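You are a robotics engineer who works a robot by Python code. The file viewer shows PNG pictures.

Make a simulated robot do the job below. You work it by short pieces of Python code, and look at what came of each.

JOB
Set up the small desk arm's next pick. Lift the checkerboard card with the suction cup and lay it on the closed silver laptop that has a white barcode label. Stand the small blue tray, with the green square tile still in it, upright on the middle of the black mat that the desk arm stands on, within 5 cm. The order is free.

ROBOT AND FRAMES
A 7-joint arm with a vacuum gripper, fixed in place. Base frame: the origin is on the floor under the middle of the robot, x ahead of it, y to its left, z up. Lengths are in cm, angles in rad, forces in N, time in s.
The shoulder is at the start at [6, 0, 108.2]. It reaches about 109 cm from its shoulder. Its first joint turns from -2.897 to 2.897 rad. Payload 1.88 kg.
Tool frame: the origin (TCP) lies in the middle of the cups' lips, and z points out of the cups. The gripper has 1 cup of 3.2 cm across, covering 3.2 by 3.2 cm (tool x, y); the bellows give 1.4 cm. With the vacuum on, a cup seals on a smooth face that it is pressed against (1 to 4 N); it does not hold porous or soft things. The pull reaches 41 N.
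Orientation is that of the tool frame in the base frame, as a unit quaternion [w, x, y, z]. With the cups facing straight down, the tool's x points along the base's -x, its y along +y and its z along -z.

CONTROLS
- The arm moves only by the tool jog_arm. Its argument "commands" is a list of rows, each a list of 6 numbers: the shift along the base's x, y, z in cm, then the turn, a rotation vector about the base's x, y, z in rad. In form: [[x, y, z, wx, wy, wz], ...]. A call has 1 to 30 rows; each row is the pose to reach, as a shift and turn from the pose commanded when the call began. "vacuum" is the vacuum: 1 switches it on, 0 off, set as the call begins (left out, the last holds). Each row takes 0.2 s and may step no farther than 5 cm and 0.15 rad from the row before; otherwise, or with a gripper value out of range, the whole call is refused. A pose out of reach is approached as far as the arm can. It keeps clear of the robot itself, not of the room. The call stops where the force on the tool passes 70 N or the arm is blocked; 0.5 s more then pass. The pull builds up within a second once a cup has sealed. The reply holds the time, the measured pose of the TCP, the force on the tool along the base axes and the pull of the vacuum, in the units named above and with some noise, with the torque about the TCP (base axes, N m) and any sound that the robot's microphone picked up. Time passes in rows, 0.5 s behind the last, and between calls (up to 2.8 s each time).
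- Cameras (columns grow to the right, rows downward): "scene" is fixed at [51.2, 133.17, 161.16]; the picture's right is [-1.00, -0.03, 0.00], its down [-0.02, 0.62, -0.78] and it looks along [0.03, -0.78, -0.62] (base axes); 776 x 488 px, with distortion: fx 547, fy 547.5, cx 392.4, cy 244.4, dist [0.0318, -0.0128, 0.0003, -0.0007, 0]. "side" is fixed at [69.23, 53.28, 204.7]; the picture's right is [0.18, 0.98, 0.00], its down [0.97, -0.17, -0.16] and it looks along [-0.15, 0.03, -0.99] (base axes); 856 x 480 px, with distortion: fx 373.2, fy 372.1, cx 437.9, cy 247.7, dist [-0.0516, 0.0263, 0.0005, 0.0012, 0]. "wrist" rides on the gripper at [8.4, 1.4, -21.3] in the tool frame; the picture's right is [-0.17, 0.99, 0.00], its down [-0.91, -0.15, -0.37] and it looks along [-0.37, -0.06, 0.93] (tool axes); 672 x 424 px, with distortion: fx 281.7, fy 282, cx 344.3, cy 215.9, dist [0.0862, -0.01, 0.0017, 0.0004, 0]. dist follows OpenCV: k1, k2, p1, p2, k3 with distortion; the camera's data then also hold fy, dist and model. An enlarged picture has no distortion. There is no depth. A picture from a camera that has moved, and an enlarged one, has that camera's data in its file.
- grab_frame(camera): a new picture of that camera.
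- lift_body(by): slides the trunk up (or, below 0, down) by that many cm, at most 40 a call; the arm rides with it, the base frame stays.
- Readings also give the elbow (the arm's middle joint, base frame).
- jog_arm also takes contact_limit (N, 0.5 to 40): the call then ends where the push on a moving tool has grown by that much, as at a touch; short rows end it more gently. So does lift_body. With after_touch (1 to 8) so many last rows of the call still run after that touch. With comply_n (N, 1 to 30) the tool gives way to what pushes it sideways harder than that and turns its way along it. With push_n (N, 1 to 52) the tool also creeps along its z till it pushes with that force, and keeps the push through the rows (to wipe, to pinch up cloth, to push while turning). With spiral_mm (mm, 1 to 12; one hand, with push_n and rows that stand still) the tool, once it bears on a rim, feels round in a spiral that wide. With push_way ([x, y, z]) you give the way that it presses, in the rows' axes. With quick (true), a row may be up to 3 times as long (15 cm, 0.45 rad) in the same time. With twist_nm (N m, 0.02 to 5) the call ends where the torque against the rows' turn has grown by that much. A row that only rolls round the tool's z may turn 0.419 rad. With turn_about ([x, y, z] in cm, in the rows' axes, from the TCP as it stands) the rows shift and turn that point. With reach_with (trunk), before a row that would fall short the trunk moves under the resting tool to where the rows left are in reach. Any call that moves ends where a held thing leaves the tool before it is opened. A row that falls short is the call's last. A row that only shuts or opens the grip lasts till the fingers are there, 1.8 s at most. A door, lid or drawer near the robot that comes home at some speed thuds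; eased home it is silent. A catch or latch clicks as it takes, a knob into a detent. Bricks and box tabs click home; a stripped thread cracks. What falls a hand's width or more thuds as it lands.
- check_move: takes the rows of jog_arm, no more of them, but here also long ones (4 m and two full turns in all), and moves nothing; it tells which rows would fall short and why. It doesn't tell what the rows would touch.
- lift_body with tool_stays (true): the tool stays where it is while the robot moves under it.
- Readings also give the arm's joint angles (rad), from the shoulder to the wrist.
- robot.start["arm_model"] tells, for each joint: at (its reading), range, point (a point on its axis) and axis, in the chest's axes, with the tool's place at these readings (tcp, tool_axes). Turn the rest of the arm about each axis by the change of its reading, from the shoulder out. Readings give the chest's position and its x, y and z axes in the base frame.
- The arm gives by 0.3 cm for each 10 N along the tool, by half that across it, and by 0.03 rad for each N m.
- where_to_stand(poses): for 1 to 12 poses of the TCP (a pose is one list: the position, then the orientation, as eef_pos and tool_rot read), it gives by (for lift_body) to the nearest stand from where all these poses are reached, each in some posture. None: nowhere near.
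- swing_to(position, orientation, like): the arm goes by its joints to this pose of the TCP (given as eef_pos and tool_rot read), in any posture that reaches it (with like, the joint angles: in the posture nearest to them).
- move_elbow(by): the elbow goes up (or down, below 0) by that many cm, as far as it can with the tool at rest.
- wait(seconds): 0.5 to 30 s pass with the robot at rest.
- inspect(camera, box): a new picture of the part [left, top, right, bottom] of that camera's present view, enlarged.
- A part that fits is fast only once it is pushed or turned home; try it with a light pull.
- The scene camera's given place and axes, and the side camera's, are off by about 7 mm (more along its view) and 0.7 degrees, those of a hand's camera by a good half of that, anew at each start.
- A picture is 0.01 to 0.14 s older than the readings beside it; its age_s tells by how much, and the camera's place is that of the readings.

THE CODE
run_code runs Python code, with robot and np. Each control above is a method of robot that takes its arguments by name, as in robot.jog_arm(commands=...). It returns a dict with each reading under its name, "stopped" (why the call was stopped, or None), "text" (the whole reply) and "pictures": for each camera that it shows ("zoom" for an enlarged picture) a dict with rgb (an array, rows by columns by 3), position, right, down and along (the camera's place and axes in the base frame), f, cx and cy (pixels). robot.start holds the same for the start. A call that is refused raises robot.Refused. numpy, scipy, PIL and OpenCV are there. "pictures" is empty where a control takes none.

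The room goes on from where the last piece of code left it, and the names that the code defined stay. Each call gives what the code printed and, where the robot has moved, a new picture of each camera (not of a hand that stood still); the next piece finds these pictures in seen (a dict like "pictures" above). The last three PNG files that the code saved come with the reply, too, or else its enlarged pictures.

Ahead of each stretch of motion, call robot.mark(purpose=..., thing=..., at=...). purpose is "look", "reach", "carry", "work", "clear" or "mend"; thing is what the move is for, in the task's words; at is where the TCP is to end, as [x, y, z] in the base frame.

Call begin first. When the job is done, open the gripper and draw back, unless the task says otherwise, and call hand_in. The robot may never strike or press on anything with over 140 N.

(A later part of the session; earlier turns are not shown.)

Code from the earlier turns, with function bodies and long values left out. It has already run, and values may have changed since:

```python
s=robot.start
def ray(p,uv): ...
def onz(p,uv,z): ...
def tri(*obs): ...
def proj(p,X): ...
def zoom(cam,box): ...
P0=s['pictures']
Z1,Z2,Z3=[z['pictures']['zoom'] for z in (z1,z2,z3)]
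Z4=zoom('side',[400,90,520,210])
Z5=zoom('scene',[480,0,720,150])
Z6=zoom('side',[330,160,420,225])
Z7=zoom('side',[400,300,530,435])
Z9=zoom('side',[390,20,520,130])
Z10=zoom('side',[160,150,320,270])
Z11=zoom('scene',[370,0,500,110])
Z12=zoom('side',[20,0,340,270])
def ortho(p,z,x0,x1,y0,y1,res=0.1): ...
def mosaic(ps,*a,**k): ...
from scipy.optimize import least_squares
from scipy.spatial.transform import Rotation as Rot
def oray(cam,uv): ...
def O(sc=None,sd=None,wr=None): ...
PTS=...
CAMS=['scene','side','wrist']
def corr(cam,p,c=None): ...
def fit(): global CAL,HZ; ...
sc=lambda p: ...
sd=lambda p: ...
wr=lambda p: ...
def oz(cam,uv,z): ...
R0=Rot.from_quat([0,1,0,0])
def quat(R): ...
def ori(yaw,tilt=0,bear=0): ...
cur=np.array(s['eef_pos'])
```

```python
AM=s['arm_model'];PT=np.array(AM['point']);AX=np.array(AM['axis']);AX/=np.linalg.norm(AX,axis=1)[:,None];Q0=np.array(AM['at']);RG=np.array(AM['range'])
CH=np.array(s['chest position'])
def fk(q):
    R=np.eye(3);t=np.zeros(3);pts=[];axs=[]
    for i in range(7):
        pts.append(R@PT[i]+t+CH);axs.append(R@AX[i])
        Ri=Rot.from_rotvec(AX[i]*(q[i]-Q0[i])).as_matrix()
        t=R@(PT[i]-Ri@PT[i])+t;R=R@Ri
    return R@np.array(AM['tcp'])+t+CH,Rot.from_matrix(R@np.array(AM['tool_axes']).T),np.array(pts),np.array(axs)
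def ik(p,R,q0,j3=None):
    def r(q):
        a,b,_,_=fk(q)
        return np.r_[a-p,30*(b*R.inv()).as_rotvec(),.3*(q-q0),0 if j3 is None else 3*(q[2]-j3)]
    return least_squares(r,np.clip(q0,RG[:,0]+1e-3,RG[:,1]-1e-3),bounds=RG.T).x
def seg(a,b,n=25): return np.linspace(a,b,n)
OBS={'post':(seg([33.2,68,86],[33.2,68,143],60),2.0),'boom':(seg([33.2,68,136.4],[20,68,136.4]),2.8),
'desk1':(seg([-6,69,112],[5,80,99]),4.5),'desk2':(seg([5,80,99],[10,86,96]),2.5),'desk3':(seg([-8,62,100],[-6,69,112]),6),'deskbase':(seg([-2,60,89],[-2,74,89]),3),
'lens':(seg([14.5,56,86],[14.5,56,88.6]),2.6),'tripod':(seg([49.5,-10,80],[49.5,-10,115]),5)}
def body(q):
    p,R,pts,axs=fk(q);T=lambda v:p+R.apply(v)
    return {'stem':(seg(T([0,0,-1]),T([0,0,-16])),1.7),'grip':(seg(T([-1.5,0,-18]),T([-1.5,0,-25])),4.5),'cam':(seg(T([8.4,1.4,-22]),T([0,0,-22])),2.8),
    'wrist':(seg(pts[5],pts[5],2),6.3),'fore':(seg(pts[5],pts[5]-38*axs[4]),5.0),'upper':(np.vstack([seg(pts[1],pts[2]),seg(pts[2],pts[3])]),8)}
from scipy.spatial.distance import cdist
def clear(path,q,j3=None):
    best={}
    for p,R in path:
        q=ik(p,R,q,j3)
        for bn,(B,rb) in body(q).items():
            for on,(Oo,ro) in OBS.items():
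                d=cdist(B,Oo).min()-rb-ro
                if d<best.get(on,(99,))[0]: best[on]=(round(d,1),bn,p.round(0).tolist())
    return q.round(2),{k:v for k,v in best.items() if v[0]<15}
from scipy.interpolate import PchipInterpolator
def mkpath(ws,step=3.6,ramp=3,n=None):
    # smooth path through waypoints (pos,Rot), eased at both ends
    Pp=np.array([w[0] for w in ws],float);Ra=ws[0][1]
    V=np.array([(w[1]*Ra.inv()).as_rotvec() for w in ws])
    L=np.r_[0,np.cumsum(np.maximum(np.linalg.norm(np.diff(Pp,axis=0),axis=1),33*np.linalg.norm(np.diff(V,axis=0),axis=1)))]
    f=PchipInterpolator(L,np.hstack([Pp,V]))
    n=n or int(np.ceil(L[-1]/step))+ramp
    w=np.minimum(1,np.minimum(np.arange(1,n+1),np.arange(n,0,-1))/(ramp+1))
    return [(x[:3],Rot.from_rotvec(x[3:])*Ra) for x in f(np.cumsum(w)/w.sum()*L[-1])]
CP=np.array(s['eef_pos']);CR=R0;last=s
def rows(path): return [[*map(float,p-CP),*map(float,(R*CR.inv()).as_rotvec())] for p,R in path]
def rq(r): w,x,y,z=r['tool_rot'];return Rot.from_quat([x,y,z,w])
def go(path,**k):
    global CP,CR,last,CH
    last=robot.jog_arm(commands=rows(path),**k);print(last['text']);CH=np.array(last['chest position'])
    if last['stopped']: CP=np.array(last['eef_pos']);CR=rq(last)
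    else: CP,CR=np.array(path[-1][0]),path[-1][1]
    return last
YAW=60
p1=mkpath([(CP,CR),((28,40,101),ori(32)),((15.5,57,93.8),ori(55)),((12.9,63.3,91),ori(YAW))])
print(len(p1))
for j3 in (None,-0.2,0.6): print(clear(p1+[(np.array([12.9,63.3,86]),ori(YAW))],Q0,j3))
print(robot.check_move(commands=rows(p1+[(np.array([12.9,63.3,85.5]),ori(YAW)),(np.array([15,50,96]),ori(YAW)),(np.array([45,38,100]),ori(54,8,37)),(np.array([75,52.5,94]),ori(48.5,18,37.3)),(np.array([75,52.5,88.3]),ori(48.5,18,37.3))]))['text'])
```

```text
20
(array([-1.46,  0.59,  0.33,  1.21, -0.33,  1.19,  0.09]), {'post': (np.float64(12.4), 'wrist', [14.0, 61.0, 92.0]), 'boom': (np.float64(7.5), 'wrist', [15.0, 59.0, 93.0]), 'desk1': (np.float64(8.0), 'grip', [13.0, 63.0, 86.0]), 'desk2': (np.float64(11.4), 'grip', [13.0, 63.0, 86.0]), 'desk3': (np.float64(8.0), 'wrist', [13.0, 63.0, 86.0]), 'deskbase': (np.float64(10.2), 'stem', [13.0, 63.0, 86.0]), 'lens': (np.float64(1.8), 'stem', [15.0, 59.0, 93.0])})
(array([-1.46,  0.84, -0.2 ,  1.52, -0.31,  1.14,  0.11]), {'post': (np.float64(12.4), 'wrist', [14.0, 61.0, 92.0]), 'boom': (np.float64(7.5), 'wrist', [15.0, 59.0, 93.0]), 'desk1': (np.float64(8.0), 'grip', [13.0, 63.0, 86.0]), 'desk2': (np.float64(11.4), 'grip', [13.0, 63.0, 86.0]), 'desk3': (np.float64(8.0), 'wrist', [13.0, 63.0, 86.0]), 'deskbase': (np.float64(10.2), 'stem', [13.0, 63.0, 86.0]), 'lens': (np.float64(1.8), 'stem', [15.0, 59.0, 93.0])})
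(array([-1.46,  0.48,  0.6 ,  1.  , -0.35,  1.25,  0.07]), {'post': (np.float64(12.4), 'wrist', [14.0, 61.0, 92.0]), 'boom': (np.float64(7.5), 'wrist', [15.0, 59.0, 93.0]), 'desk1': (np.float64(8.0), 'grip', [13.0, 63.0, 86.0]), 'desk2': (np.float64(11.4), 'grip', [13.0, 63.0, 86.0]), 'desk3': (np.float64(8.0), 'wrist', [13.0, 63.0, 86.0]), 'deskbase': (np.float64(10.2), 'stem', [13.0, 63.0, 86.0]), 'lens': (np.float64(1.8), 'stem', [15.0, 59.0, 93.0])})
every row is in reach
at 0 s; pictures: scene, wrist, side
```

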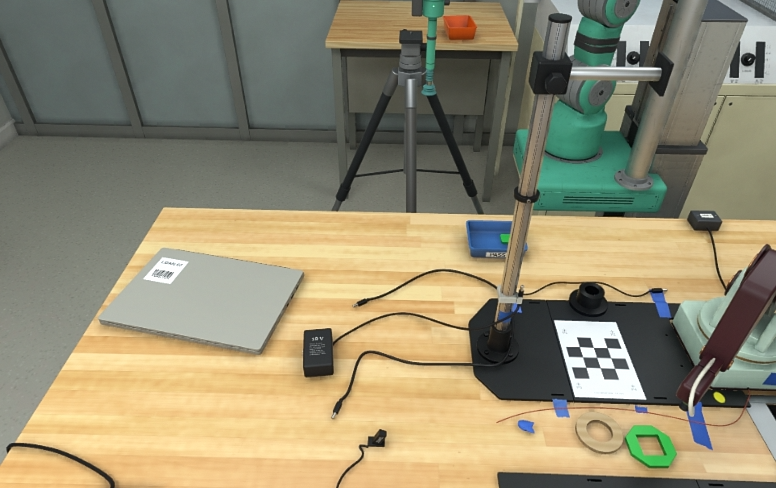

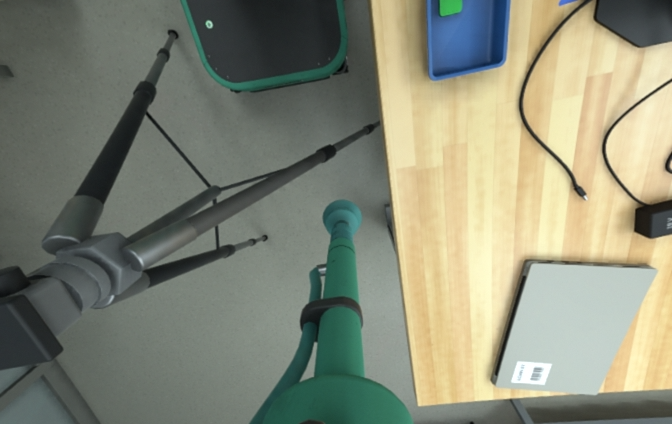

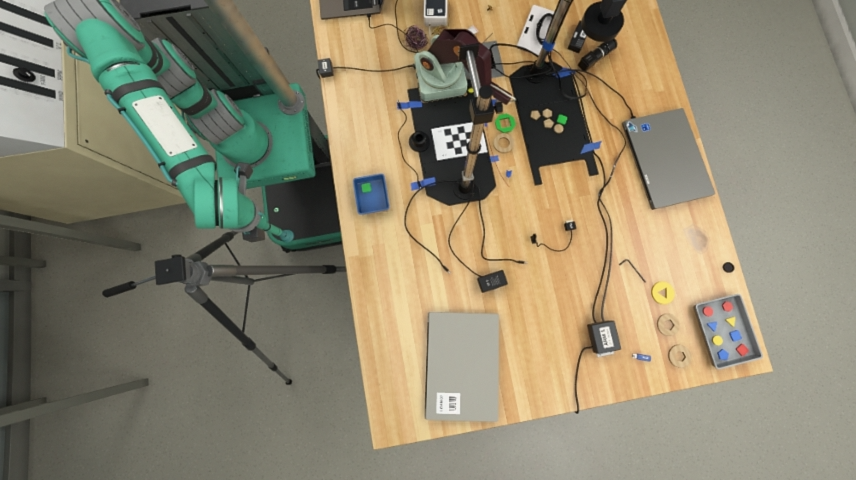

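```python
p1=mkpath([(CP,CR),((28,40,102),ori(32)),((15.8,57,94.5),ori(55)),((13.2,62.4,91.8),ori(59.5)),((12.9,63.3,89),ori(YAW))])
print(clear(p1,Q0))
robot.mark(purpose='reach',thing='checkerboard card',at=[12.9,63.3,86.2])
go(p1,vacuum=0)
W1=zoom('wrist',[230,130,470,330]);S1=zoom('scene',[540,270,670,405])
```

```text
(array([-1.46,  0.57,  0.3 ,  1.21, -0.35,  1.25,  0.07]), {'post': (np.float64(12.2), 'wrist', [15.0, 58.0, 94.0]), 'boom': (np.float64(6.8), 'wrist', [14.0, 61.0, 93.0]), 'desk1': (np.float64(8.3), 'grip', [13.0, 63.0, 89.0]), 'desk2': (np.float64(12.4), 'grip', [13.0, 63.0, 89.0]), 'desk3': (np.float64(8.8), 'cam', [13.0, 63.0, 89.0]), 'deskbase': (np.float64(10.2), 'stem', [13.0, 63.0, 89.0]), 'lens': (np.float64(2.5), 'stem', [15.0, 58.0, 94.0])})
time: 5.3
eef_pos: [13.04, 63.34, 89.14]
tool_rot: [-0.002, -0.498, 0.867, -0.001]
wrist_force: [0.7, 0.7, 0.5]
moment: [0.0, 0.0, -0.02]
pull: 0.0
joint angles: [-1.459, 0.557, 0.314, 1.201, -0.347, 1.264, 0.065]
elbow: [9.27, 27.68, 134.8]
joints allow a turn about the tool's z of: [2.967, -2.967]
trunk travel left (down, up): [-52.5, 6.5]
chest position: [-0.03, 0.04, 108.17]
chest axes: [[1.0, 0.0, 0.0003], [0.0, 1.0, -0.0016], [-0.0003, 0.0016, 1.0]]
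at 5 s; pictures: scene, wrist, side, 047_zoom.png, 048_zoom.png
```

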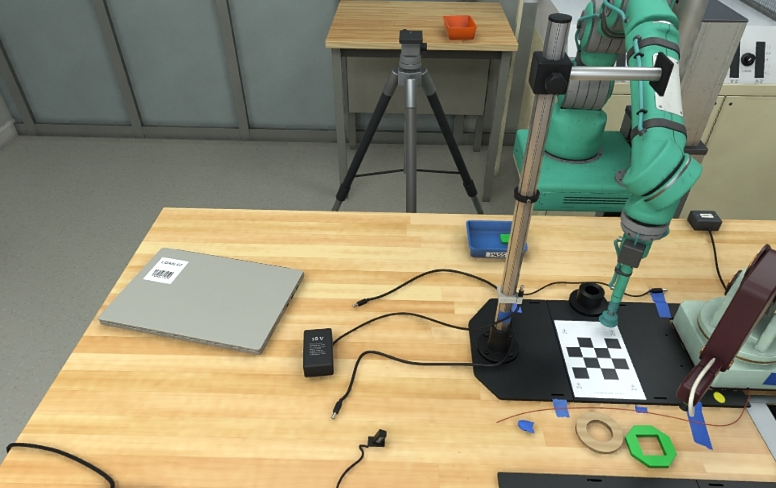

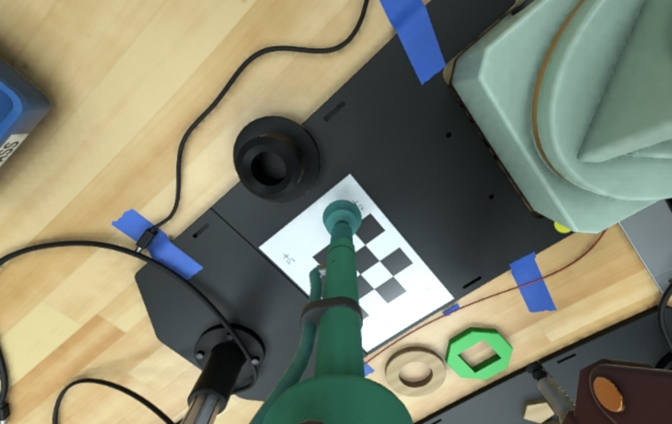

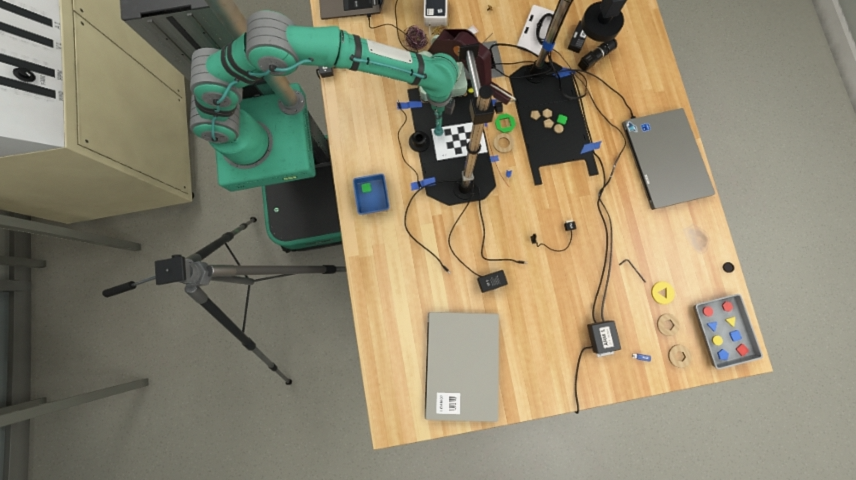

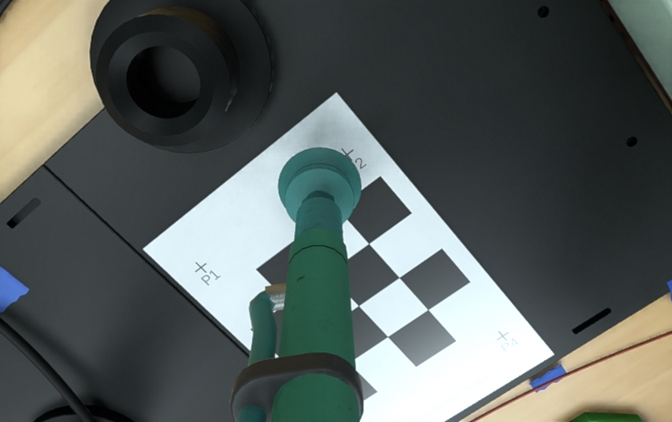

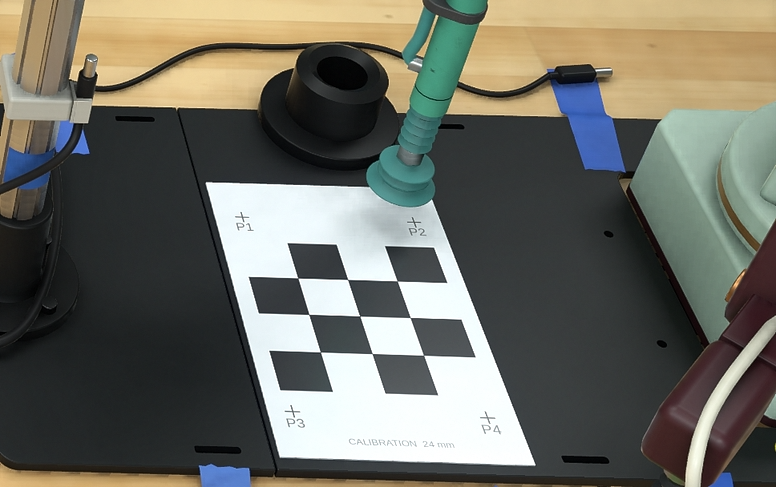

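```python
print([onz(wr(W1),u,86.3).round(2) for u in [(336,93),(143,249),(554,354)]])
print(proj(sc(S1),last['eef_pos']),proj(wr(W1),last['eef_pos']))
D1=zoom('side',[400,100,490,165]);print(proj(sd(D1),last['eef_pos']))
PTS[5][1].append(('wrist',W1,(336,93)));PTS[6][1].append(('wrist',W1,(143,249)))
PTS[9][1].append(('wrist',W1,(543,12)));PTS[10][1].append(('wrist',W1,(631.5,142)))
PTS.append(('M',[('wrist',W1,(554,354)),('scene',S1,(535,465))]))
PTS.append((np.array(last['eef_pos']),[('wrist',W1,(319.5,187)),('scene',S1,(401,183))]))
print(fit().round(2))
```

```text
[array([10.48, 61.29, 86.3 ]), array([21.94, 61.2 , 86.3 ]), array([10.59, 78.4 , 86.3 ])]
[[402.88280388 185.88076842]] [[320.20587828 190.66277517]]
[[392.51477614 228.63843325]]
cost 13.917232002317274 {'scene': array([ 0.3774, -0.0924, -0.6782, -0.0012,  0.0097,  0.0011]), 'side': array([-1.352e-01,  2.608e-01, -1.310e-02, -1.000e-04, -2.900e-03,
        3.500e-03]), 'wrist': array([ 8.980e-02, -1.442e-01, -7.243e-01, -3.000e-04,  2.500e-03,
        8.900e-03])} [86.02859034 86.43421773 87.86917824] [0.13 0.12 0.16 0.23 0.2  0.14]
[[108.04  25.98  86.02]
 [ 40.28  56.03  86.04]
 [ 40.34  59.4   86.04]
 [ 48.78  30.77  86.02]
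 [ 46.41  35.29  86.02]
 [ 10.39  61.23  86.44]
 [ 21.82  61.16  86.44]
 [ 21.97  78.14  86.44]
 [ -1.47  77.27  86.42]
 [  2.1   64.    86.44]
 [  2.13  71.04  86.43]
 [ 37.94  62.22  86.4 ]
 [ 94.75  47.89  87.86]
 [ 96.12  54.65  87.87]
 [102.    53.38  87.88]
 [100.6   46.58  87.86]
 [ 33.23  68.25 143.08]
 [ 45.35  18.48 112.92]
 [ 10.53  78.26  86.46]
 [ 12.99  63.3   89.09]]
at 5 s; pictures: 050_zoom.png
```

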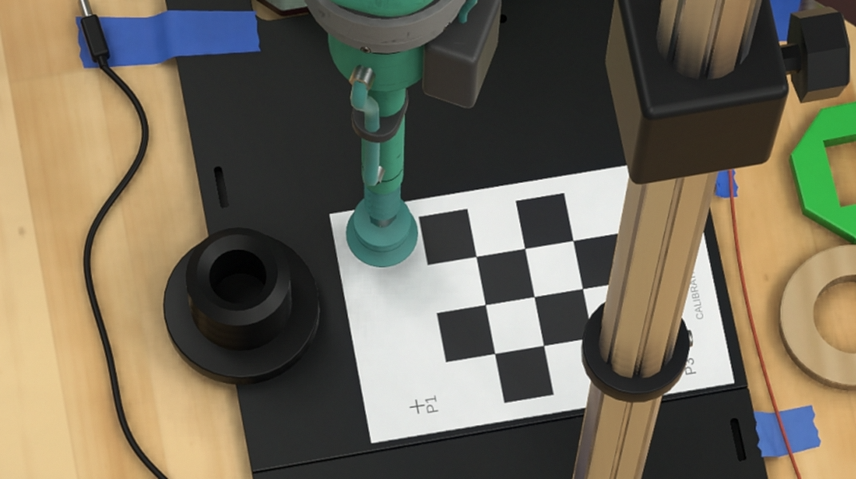

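```python
PTS[-1][1].append(('side',D1,(381.5,231)));X=fit();print(X[[5,6,7,18]].round(2))
pth=[(np.array(p),ori(YAW)) for p in [(12.9,63.5,88.55),(12.9,63.7,88.1),(12.9,63.8,87.65),(12.9,63.8,87.2),(12.9,63.8,86.8),(12.9,63.8,86.5),(12.9,63.8,86.2),(12.9,63.8,85.95),(12.9,63.8,85.7),(12.9,63.8,85.45),(12.9,63.8,85.2)]]
go(pth,vacuum=1,contact_limit=2.5)
S2=zoom('scene',[540,270,670,405])
```

```text
cost 14.111214771058973 {'scene': array([ 0.358 , -0.0947, -0.7102, -0.0012,  0.0097,  0.0012]), 'side': array([-1.255e-01,  2.654e-01, -3.920e-02, -1.000e-04, -2.800e-03,
        3.600e-03]), 'wrist': array([ 9.060e-02, -1.376e-01, -7.224e-01, -3.000e-04,  2.700e-03,
        9.100e-03])} [86.02695231 86.42918514 87.87009292] [0.13 0.12 0.16 0.23 0.2  0.14]
[[10.4  61.24 86.44]
 [21.83 61.17 86.43]
 [21.98 78.16 86.43]
 [10.54 78.27 86.45]]
time: 7.4
eef_pos: [12.8, 63.67, 86.65]
tool_rot: [0.001, -0.498, 0.867, 0.001]
wrist_force: [0.2, -0.6, 0.8]
moment: [-0.04, 0.01, 0.01]
pull: 41.4
joint angles: [-1.461, 0.585, 0.333, 1.19, -0.328, 1.21, 0.082]
elbow: [9.26, 28.53, 133.39]
joints allow a turn about the tool's z of: [2.967, -2.967]
trunk travel left (down, up): [-52.5, 6.5]
chest position: [-0.11, -0.04, 108.11]
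chest axes: [[1.0, 0.0, 0.0006], [0.0, 1.0, -0.0003], [-0.0006, 0.0003, 1.0]]
stopped in row 8: the force on the tool changed by as much as was asked; the commanded pose now lies on the row's line, as far along as the tool got
at 7 s; pictures: scene, wrist, side, 052_zoom.png
```

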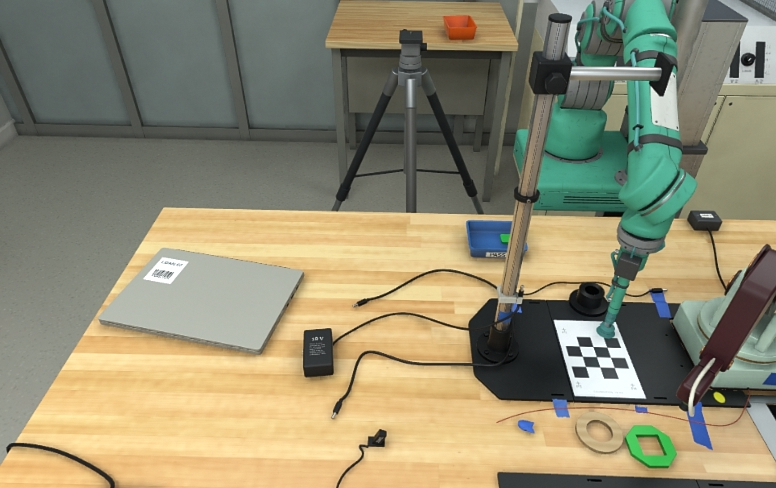

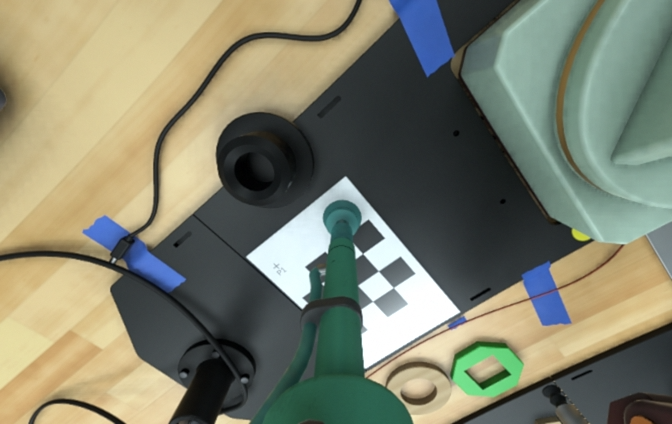

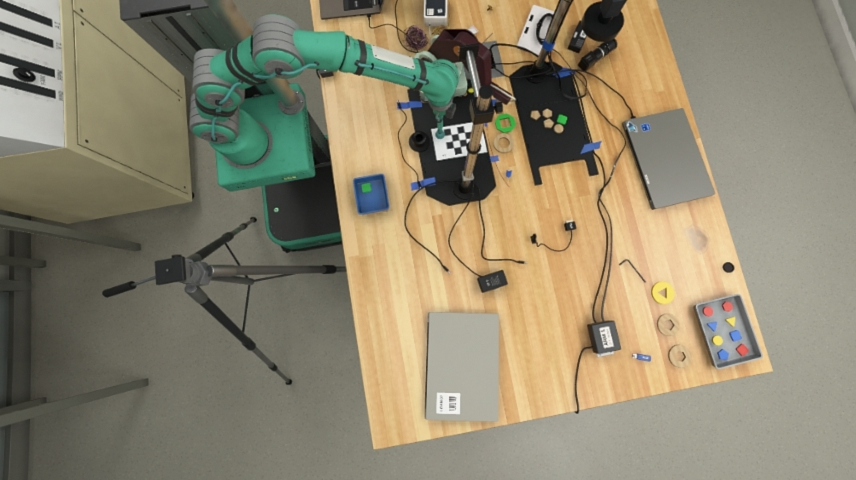

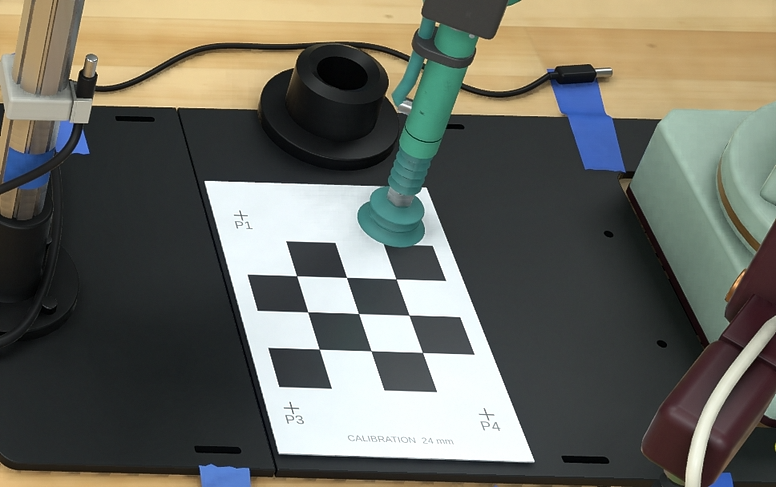

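```python
CP=np.array([12.9,63.8,86.65]);CR=ori(YAW)
CARD=rq(last).inv().apply(X[[5,6,7,18]]-np.array(last['eef_pos']));CARD[:,2]=0
LC=np.array([onz(sd(Z7),u,87.87) for u in [(302,41),(547,48),(545,431),(290,423)]]);print(LC.round(2))
u=LC[3]-LC[0];u/=np.linalg.norm(u);v=np.cross([0,0,1],u);ang=np.degrees(np.arctan2(u[1],u[0]));print(u,ang)
TG=LC[0]+4.1*u+4.2*v;print(TG,np.hypot(TG[0]-6,TG[1]));BE=np.degrees(np.arctan2(TG[1],TG[0]-6))
Y2=YAW+ang+0.5
for t in (16.5,17.5,18.5,19.5):
    R=ori(Y2,t,BE)
    ws=[(CP,CR),((12.9,63.5,90.5),CR),((13.1,60.8,94.3),CR),((16,51,97),ori(59.5)),((26,42,99.5),ori(57,3,BE)),((44,40,100),ori(53,11,BE)),((64,47,97),ori(Y2,t,BE)),((TG[0]-1.5,TG[1]-.9,93.3),R),((TG[0],TG[1],90.6),R)]
    p2=mkpath(ws,n=29)
    print(t,robot.check_move(commands=rows(p2+[(np.array([TG[0],TG[1],88.6]),R)]))['text'])
print(np.linalg.norm(np.diff([p for p,_ in p2],axis=0),axis=1).round(1))
print(clear(p2,np.array(last['joint angles'])))
g=np.array([CARD[0]+a*(CARD[1]-CARD[0])+b*(CARD[3]-CARD[0]) for a in np.linspace(0,1,12) for b in np.linspace(0,1,18)])
print({k:round(min(cdist(p+R.apply(g),Oo).min() for p,R in p2)-ro,1) for k,(Oo,ro) in OBS.items()})
```

```text
[[ 70.59  49.71  87.87]
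 [ 75.09  70.96  87.87]
 [106.37  64.25  87.87]
 [101.87  43.08  87.87]]
[ 0.97830668 -0.20716186  0.        ] -11.956081777353388
[75.46733592 52.96745729 87.87      ] 87.35709639744988
16.5 would fall short: row 28, 29, 30 (row 28: the arm is stretched; short by 1.9 cm and 0.0 rad; no clear posture reaches the last pose from here; it does with the tool turned by [0.192, -0.175, 0.017] rad about the base axes; with reach_with the robot looks for a place from which the rows are in reach)
17.5 would fall short: row 28, 29 (row 28: the arm is stretched; short by 0.4 cm and 0.0 rad; another posture of the arm reaches the last pose; with reach_with the robot looks for a place from which the rows are in reach)
18.5 every row is in reach
19.5 every row is in reach
[1.7 2.4 3.5 3.1 3.6 3.5 3.2 3.6 3.6 3.3 3.  3.3 3.5 3.5 3.5 3.3 3.3 3.4
 3.4 3.5 3.5 3.4 3.5 3.6 3.3 2.2 1.7 0.9]
(array([-0.65,  1.28, -0.08,  0.42, -0.4 ,  1.4 , -0.59]), {'post': (np.float64(12.4), 'wrist', [13.0, 64.0, 88.0]), 'boom': (np.float64(6.1), 'wrist', [13.0, 61.0, 94.0]), 'desk1': (np.float64(7.8), 'grip', [13.0, 64.0, 88.0]), 'desk2': (np.float64(11.4), 'grip', [13.0, 64.0, 88.0]), 'desk3': (np.float64(8.2), 'cam', [13.0, 64.0, 88.0]), 'deskbase': (np.float64(10.2), 'stem', [13.0, 64.0, 88.0]), 'lens': (np.float64(3.6), 'stem', [13.0, 64.0, 88.0])})
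{'post': np.float64(6.1), 'boom': np.float64(35.0), 'desk1': np.float64(4.2), 'desk2': np.float64(6.0), 'desk3': np.float64(13.6), 'deskbase': np.float64(9.5), 'lens': np.float64(2.7), 'tripod': np.float64(41.5)}
at 7 s; pictures: scene, wrist, side
```

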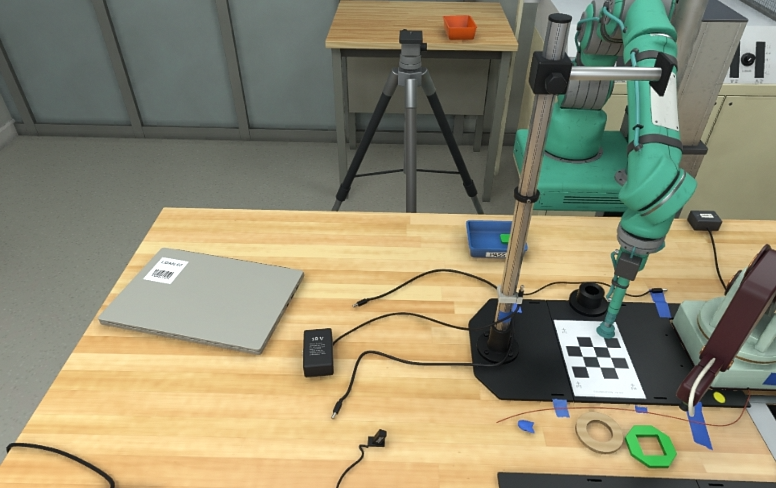

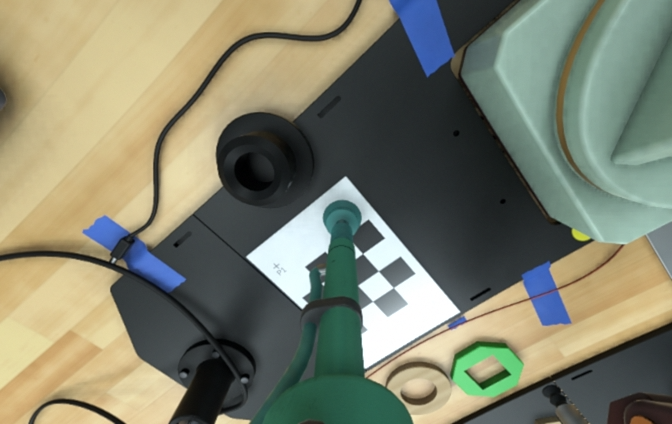

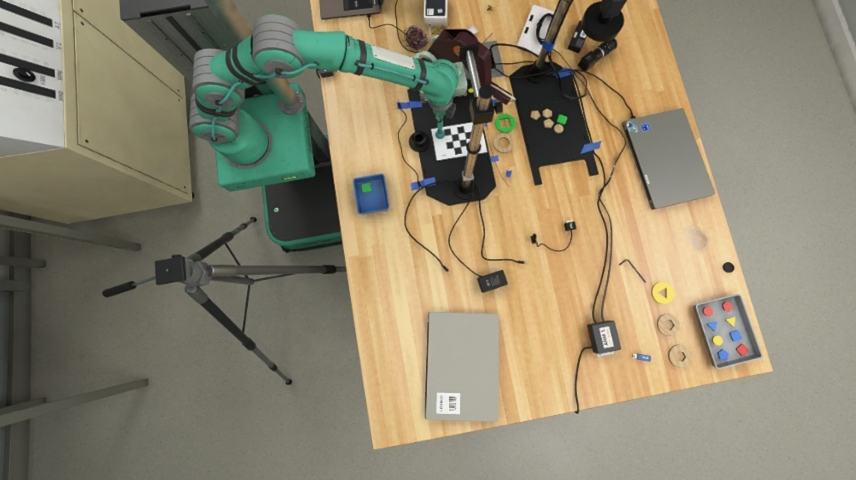

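```python
t=19;RP=ori(Y2,t,BE)
ws=[(CP,CR),((13.0,63.5,90.5),CR),((13.4,60.8,94.4),CR),((16,51,97),ori(59.5)),((26,42,99.5),ori(57,3,BE)),((44,40,100),ori(53,11,BE)),((64,47,97),RP),((TG[0]-1.7,TG[1]-1.0,93.3),RP),((TG[0]-.1,TG[1]-.1,90.8),RP)]
p2=mkpath(ws,n=30)
robot.mark(purpose='carry',thing='checkerboard card',at=[float(TG[0]),float(TG[1]),89.1])
go(p2)
W2=zoom('wrist',[230,130,470,330]);S3=zoom('scene',[190,225,340,365]);D2=zoom('side',[405,285,515,375])
```

```text
time: 14.6
eef_pos: [75.4, 52.88, 90.92]
tool_rot: [0.16, -0.405, 0.9, 0.035]
wrist_force: [0.5, -0.3, 0.3]
moment: [-0.01, -0.01, -0.01]
pull: 40.6
joint angles: [-0.649, 1.307, -0.091, 0.372, -0.419, 1.452, -0.614]
elbow: [37.06, 23.38, 116.63]
joints allow a turn about the tool's z of: [3.665, -2.269]
trunk travel left (down, up): [-52.5, 6.5]
chest position: [-0.16, -0.07, 108.12]
chest axes: [[1.0, 0.0, 0.0011], [0.0, 1.0, 0.0], [-0.0011, 0.0, 1.0]]
at 15 s; pictures: scene, wrist, side, 060_zoom.png, 061_zoom.png, 062_zoom.png
```

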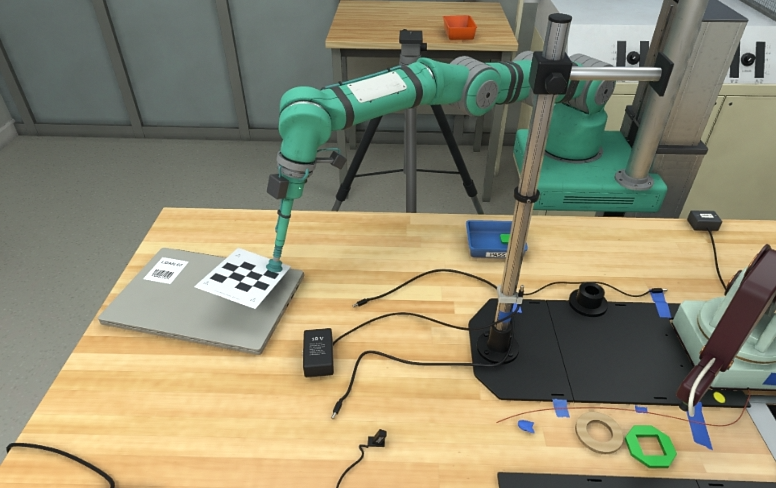

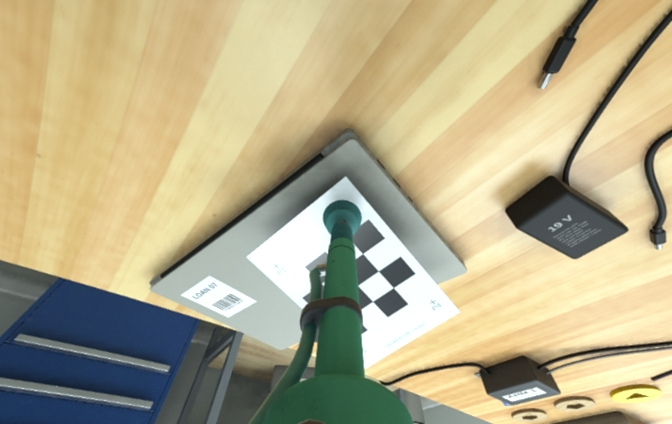

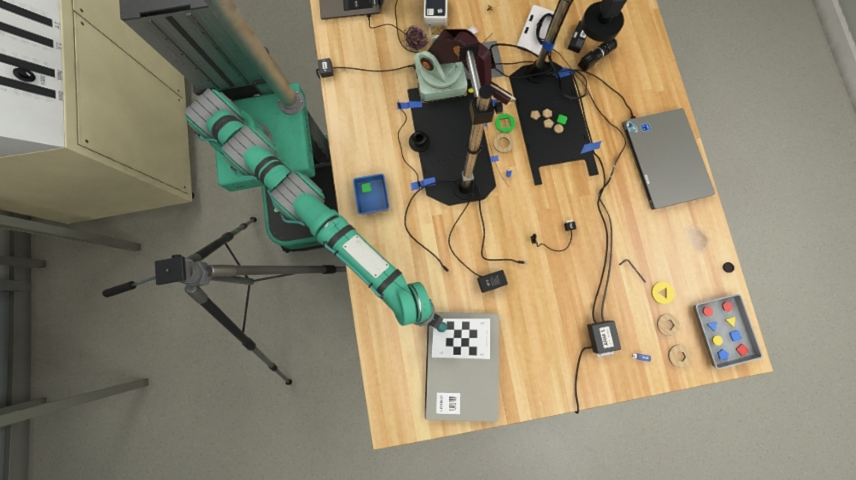

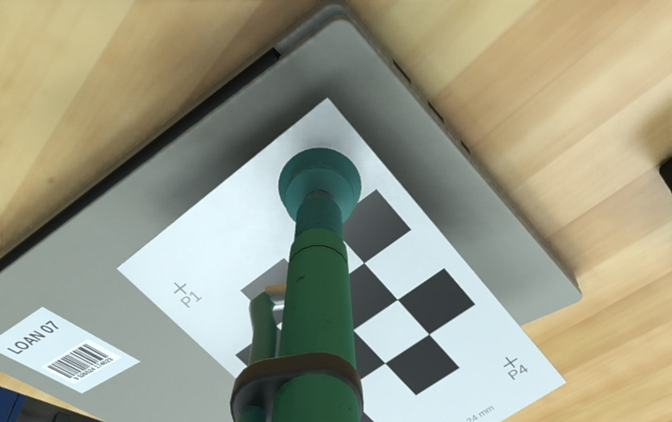

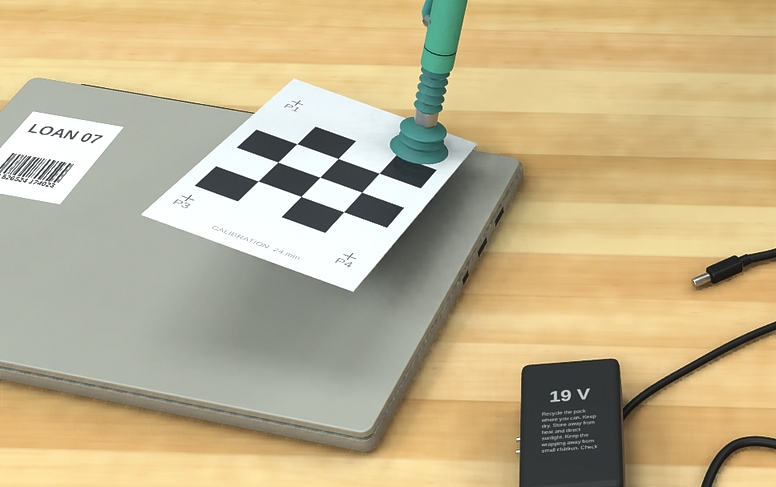

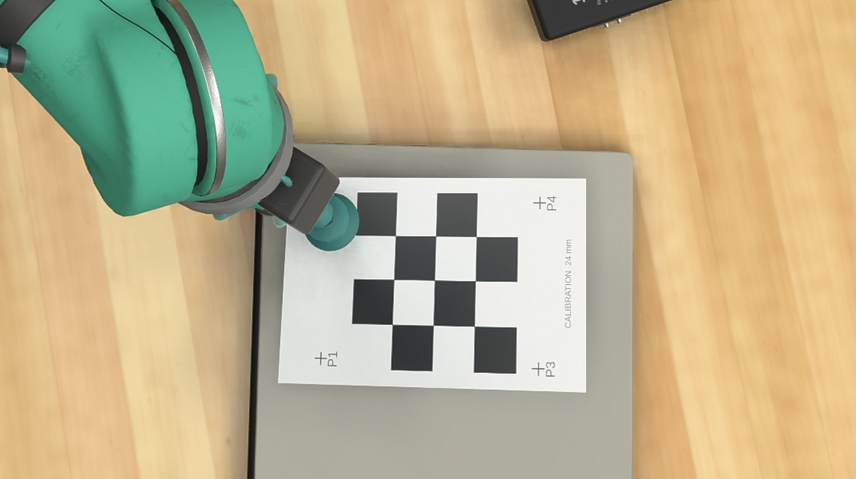

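```python
print('card low corner',tri((wr(W2),(328,98)),(sc(S3),(477,143))))
print('P1',tri((wr(W2),(117,269)),(sc(S3),(294,79)),(sd(D2),(278,383))))
print('P4',tri((wr(W2),(566,382)),(sc(S3),(355,291)),(sd(D2),(586,179))))
print(np.array(last['eef_pos'])+rq(last).apply(CARD))
print('lid corner',tri((wr(W2),(341,17)),(sc(S3),(519,160))))
print('lid corner',tri((wr(W2),(581,298)),(sc(S3),(370,437)),(sd(D2),(630,156))))
RQ=ori(Y2,18.2,BE)
p3=mkpath([(CP,CR),((TG[0],TG[1],89.4),RQ),((TG[0],TG[1],88.4),RQ)],n=10,ramp=0)
print(robot.check_move(commands=rows(p3))['text'])
```

```text
card low corner (array([72.72, 50.9 , 89.78]), [0.09, 0.09])
P1 (array([83.64, 48.29, 92.14]), [0.08, 0.04, 0.07])
P4 (array([75.67, 67.09, 94.03]), [0.1, 0.01, 0.11])
[[72.71714027 51.08014622 89.81858914]
 [83.58458783 48.52757667 92.27858477]
 [86.51537259 64.74879888 96.38034328]
 [75.63894797 67.34578446 93.92691821]]
lid corner (array([70.67, 49.89, 87.67]), [0.08, 0.08])
lid corner (array([75.14, 70.81, 87.61]), [0.14, 0.13, 0.21])
every row is in reach
at 15 s; pictures: scene, wrist, side
```

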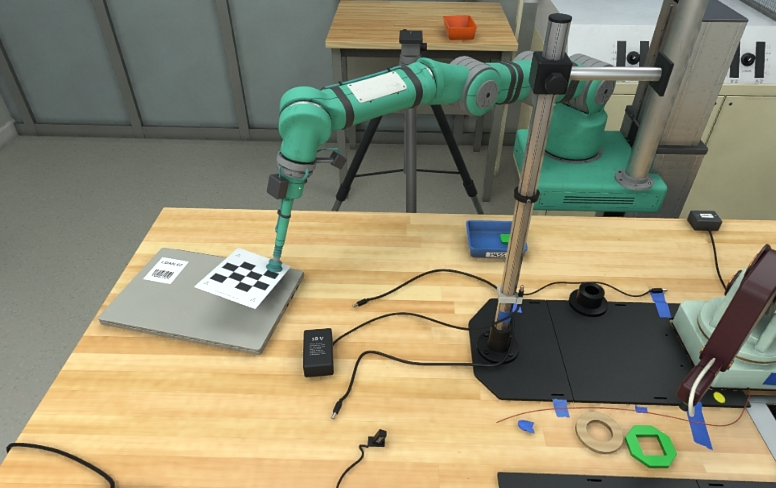

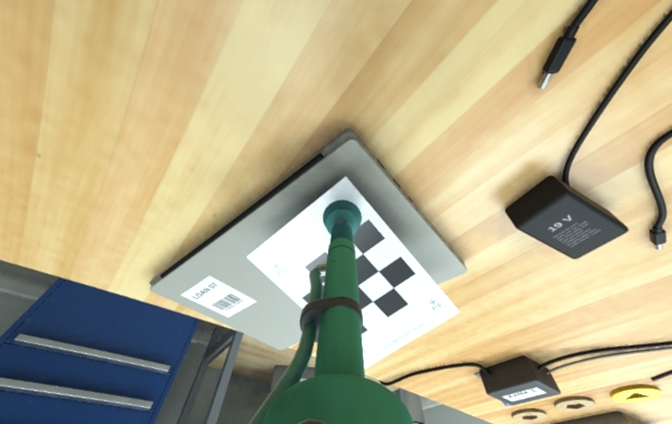

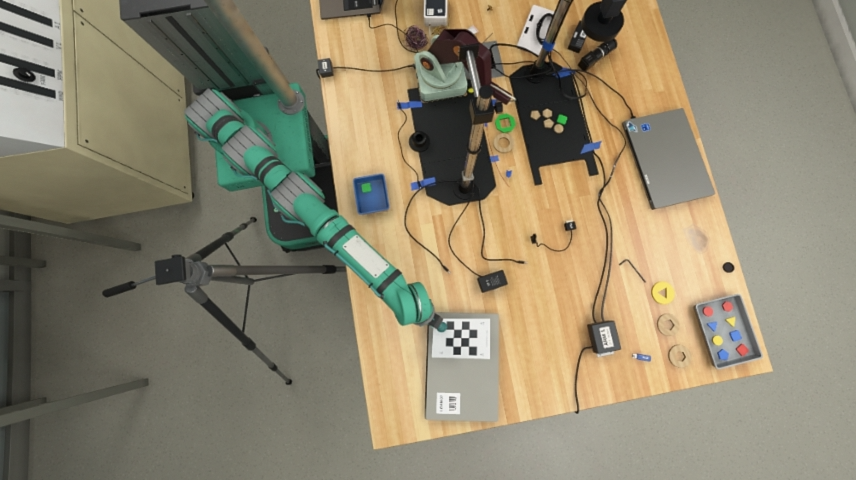

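```python
go(p3,contact_limit=2.0)
S4=zoom('scene',[190,225,340,365])
```

```text
time: 17.0
eef_pos: [75.55, 52.87, 88.79]
tool_rot: [0.154, -0.405, 0.9, 0.038]
wrist_force: [-0.2, 0.2, -0.7]
moment: [-0.04, 0.05, -0.02]
pull: 41.0
joint angles: [-0.649, 1.379, -0.091, 0.278, -0.429, 1.494, -0.632]
elbow: [37.78, 23.88, 113.89]
joints allow a turn about the tool's z of: [3.665, -2.269]
trunk travel left (down, up): [-52.5, 6.5]
chest position: [-0.16, -0.08, 108.14]
chest axes: [[1.0, 0.0, 0.0011], [0.0, 1.0, 0.0001], [-0.0011, -0.0001, 1.0]]
stopped in row 10: the force on the tool changed by as much as was asked; the commanded pose now lies on the row's line, as far along as the tool got
at 17 s; pictures: scene, wrist, side, 067_zoom.png
```

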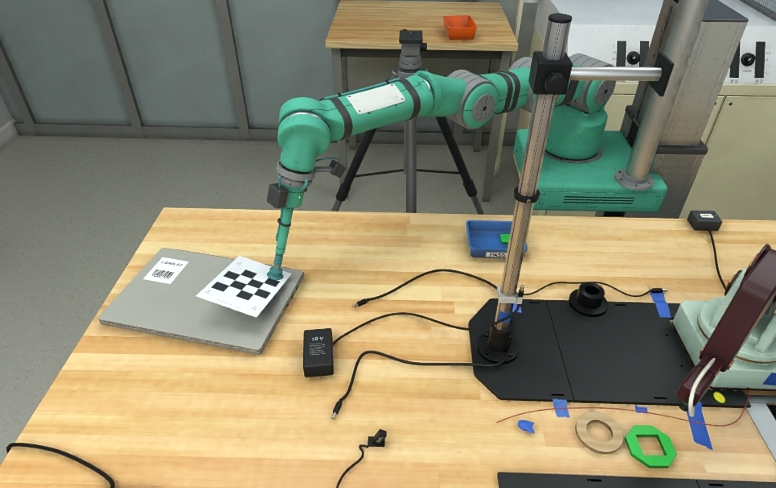

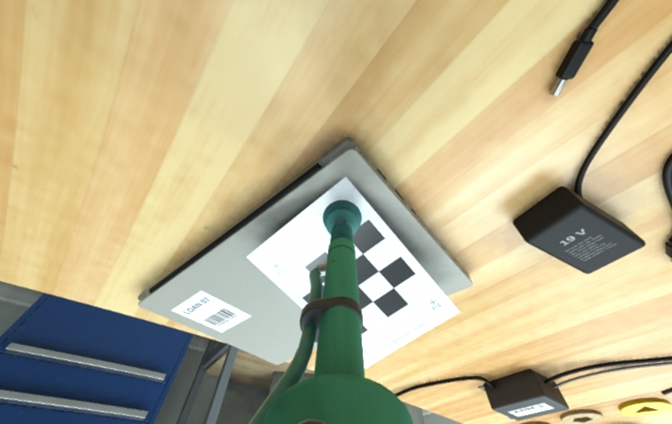

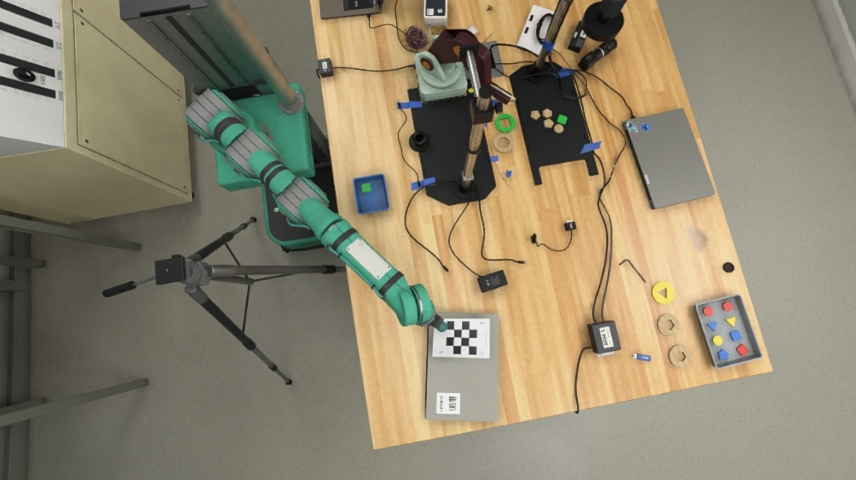

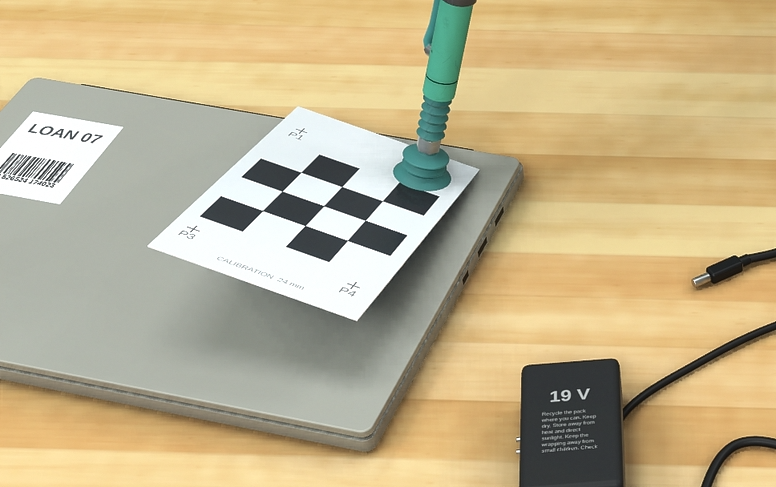

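```python
CP=np.array([TG[0],TG[1],88.79]);CR=RQ
robot.mark(purpose='clear',thing='checkerboard card',at=[float(x) for x in CP])
go([(CP,CR)],vacuum=0)
S5=zoom('scene',[190,225,340,365]);D3=zoom('side',[405,285,515,375]);D4=zoom('side',[330,160,420,225])
```

```text
time: 18.0
eef_pos: [75.55, 53.02, 88.75]
tool_rot: [0.155, -0.404, 0.901, 0.037]
wrist_force: [0.1, -0.2, -0.3]
mean force: [-0.19, -0.33, 0.02]
moment: [0.0, 0.0, -0.01]
pull: 0.1
joint angles: [-0.649, 1.379, -0.093, 0.278, -0.429, 1.492, -0.63]
elbow: [37.37, 24.02, 113.83]
joints allow a turn about the tool's z of: [3.665, -2.269]
trunk travel left (down, up): [-52.5, 6.5]
chest position: [0.1, 0.17, 108.19]
chest axes: [[1.0, 0.0, -0.001], [0.0, 1.0, -0.0014], [0.001, 0.0014, 1.0]]
at 18 s; pictures: scene, wrist, side, 070_zoom.png, 071_zoom.png, 072_zoom.png
```

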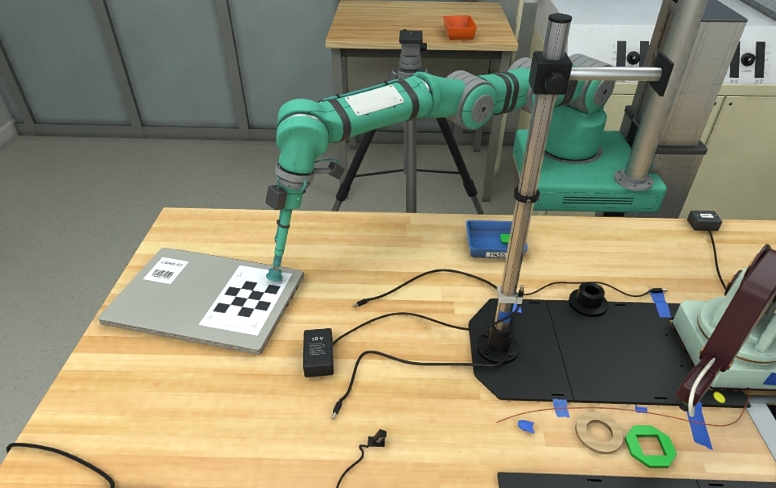

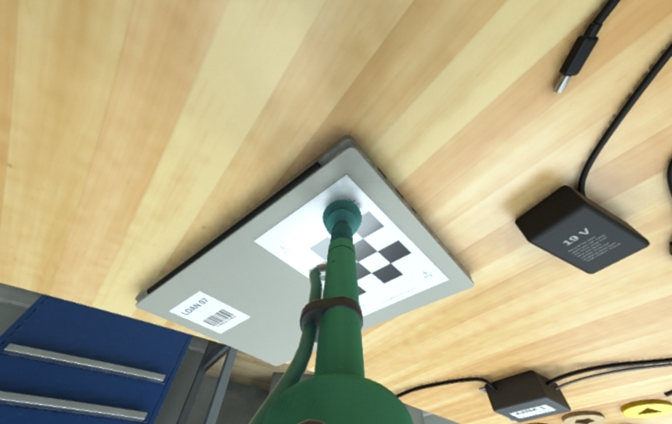

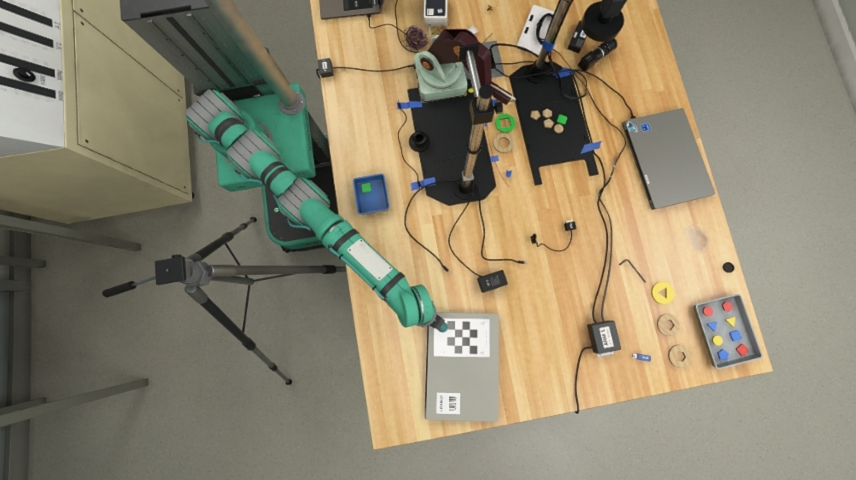

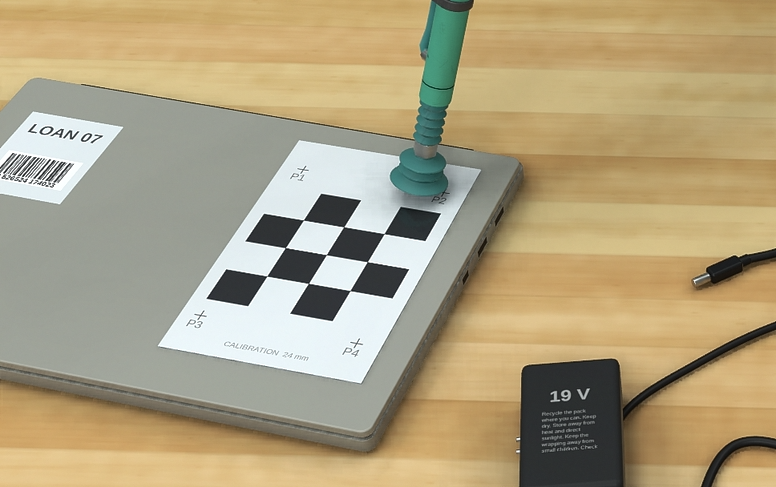

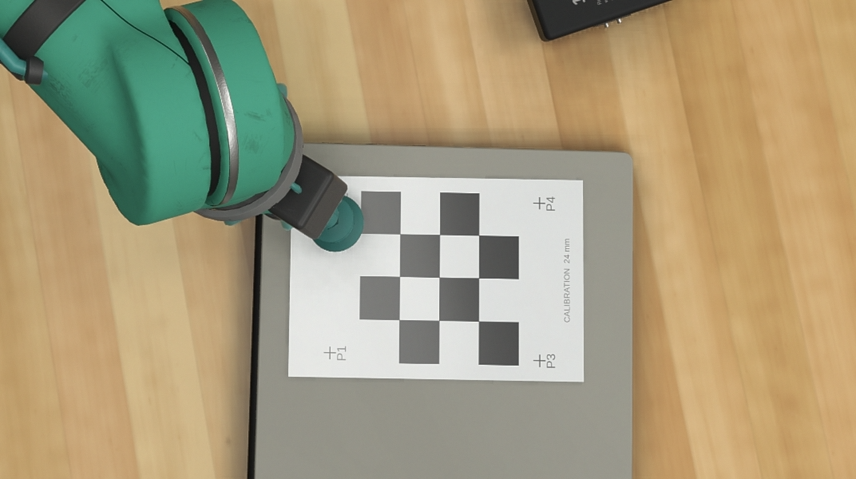

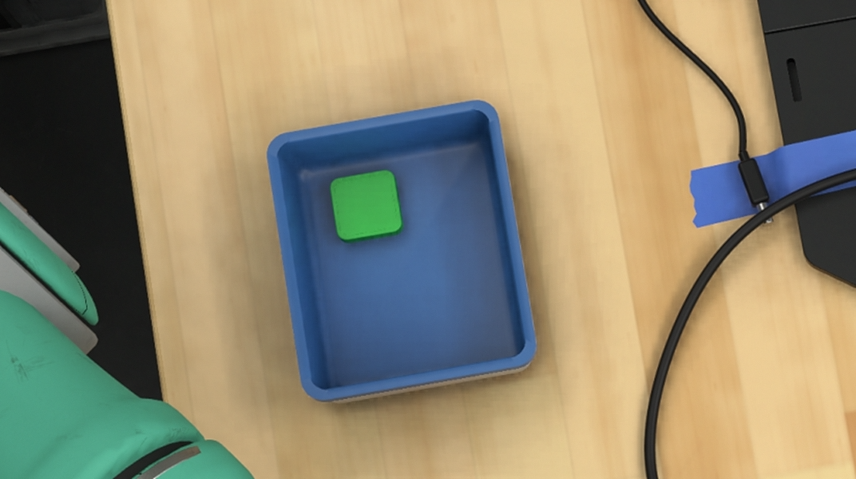

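```python
rim=np.array([onz(sd(D4),u,88.95) for u in [(265,136),(495,96),(540,366),(305,405)]]);TC=rim.mean(0);print(rim.round(2),TC)
print([onz(sd(D4),u,86.75).round(2) for u in [(331,179),(395,169),(402,229),(338,239)]])
RT=ori(50)
p4=mkpath([(CP,CR),((73.3,51.6,92.3),ori(Y2,18,BE)),((64,47.5,96),ori(49,13,BE)),((45,41.3,96.5),ori(50,4,BE)),((33.3,38.6,93.6),RT),((31.2,38.3,89.3),RT)])
r=robot.check_move(commands=rows(p4));print(len(p4),r['text'])
print(clear(p4,np.array(last['joint angles'])))
if 'every row' in r['text']:
    robot.mark(purpose='reach',thing='small blue tray',at=[31.2,38.3,86.3])
    go(p4)
    W3=zoom('wrist',[230,110,470,310]);S6=zoom('scene',[440,190,560,280])
```

```text
[[23.94 32.8  88.95]
 [23.95 43.16 88.95]
 [36.55 43.16 88.95]
 [36.42 32.75 88.95]] [30.21651679 37.96860481 88.95      ]
[array([25.62, 35.06, 86.75]), array([25.68, 37.98, 86.75]), array([28.52, 37.86, 86.75]), array([28.46, 34.95, 86.75])]
18 every row is in reach
(array([-0.99, -0.03,  0.66,  1.65, -0.27,  1.01, -0.15]), {})
time: 22.7
eef_pos: [31.24, 38.3, 89.32]
tool_rot: [0.003, -0.425, 0.905, 0.0]
wrist_force: [0.2, 0.5, 0.5]
moment: [-0.01, 0.0, 0.02]
pull: 0.0
joint angles: [-0.988, 0.059, 0.482, 1.77, -0.258, 0.965, -0.143]
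elbow: [14.07, 12.19, 143.06]
joints allow a turn about the tool's z of: [3.142, -2.793]
trunk travel left (down, up): [-52.5, 6.5]
chest position: [0.01, 0.11, 108.14]
chest axes: [[1.0, 0.0, 0.0], [0.0, 1.0, -0.0009], [0.0, 0.0009, 1.0]]
at 23 s; pictures: scene, wrist, side, 076_zoom.png, 077_zoom.png
```

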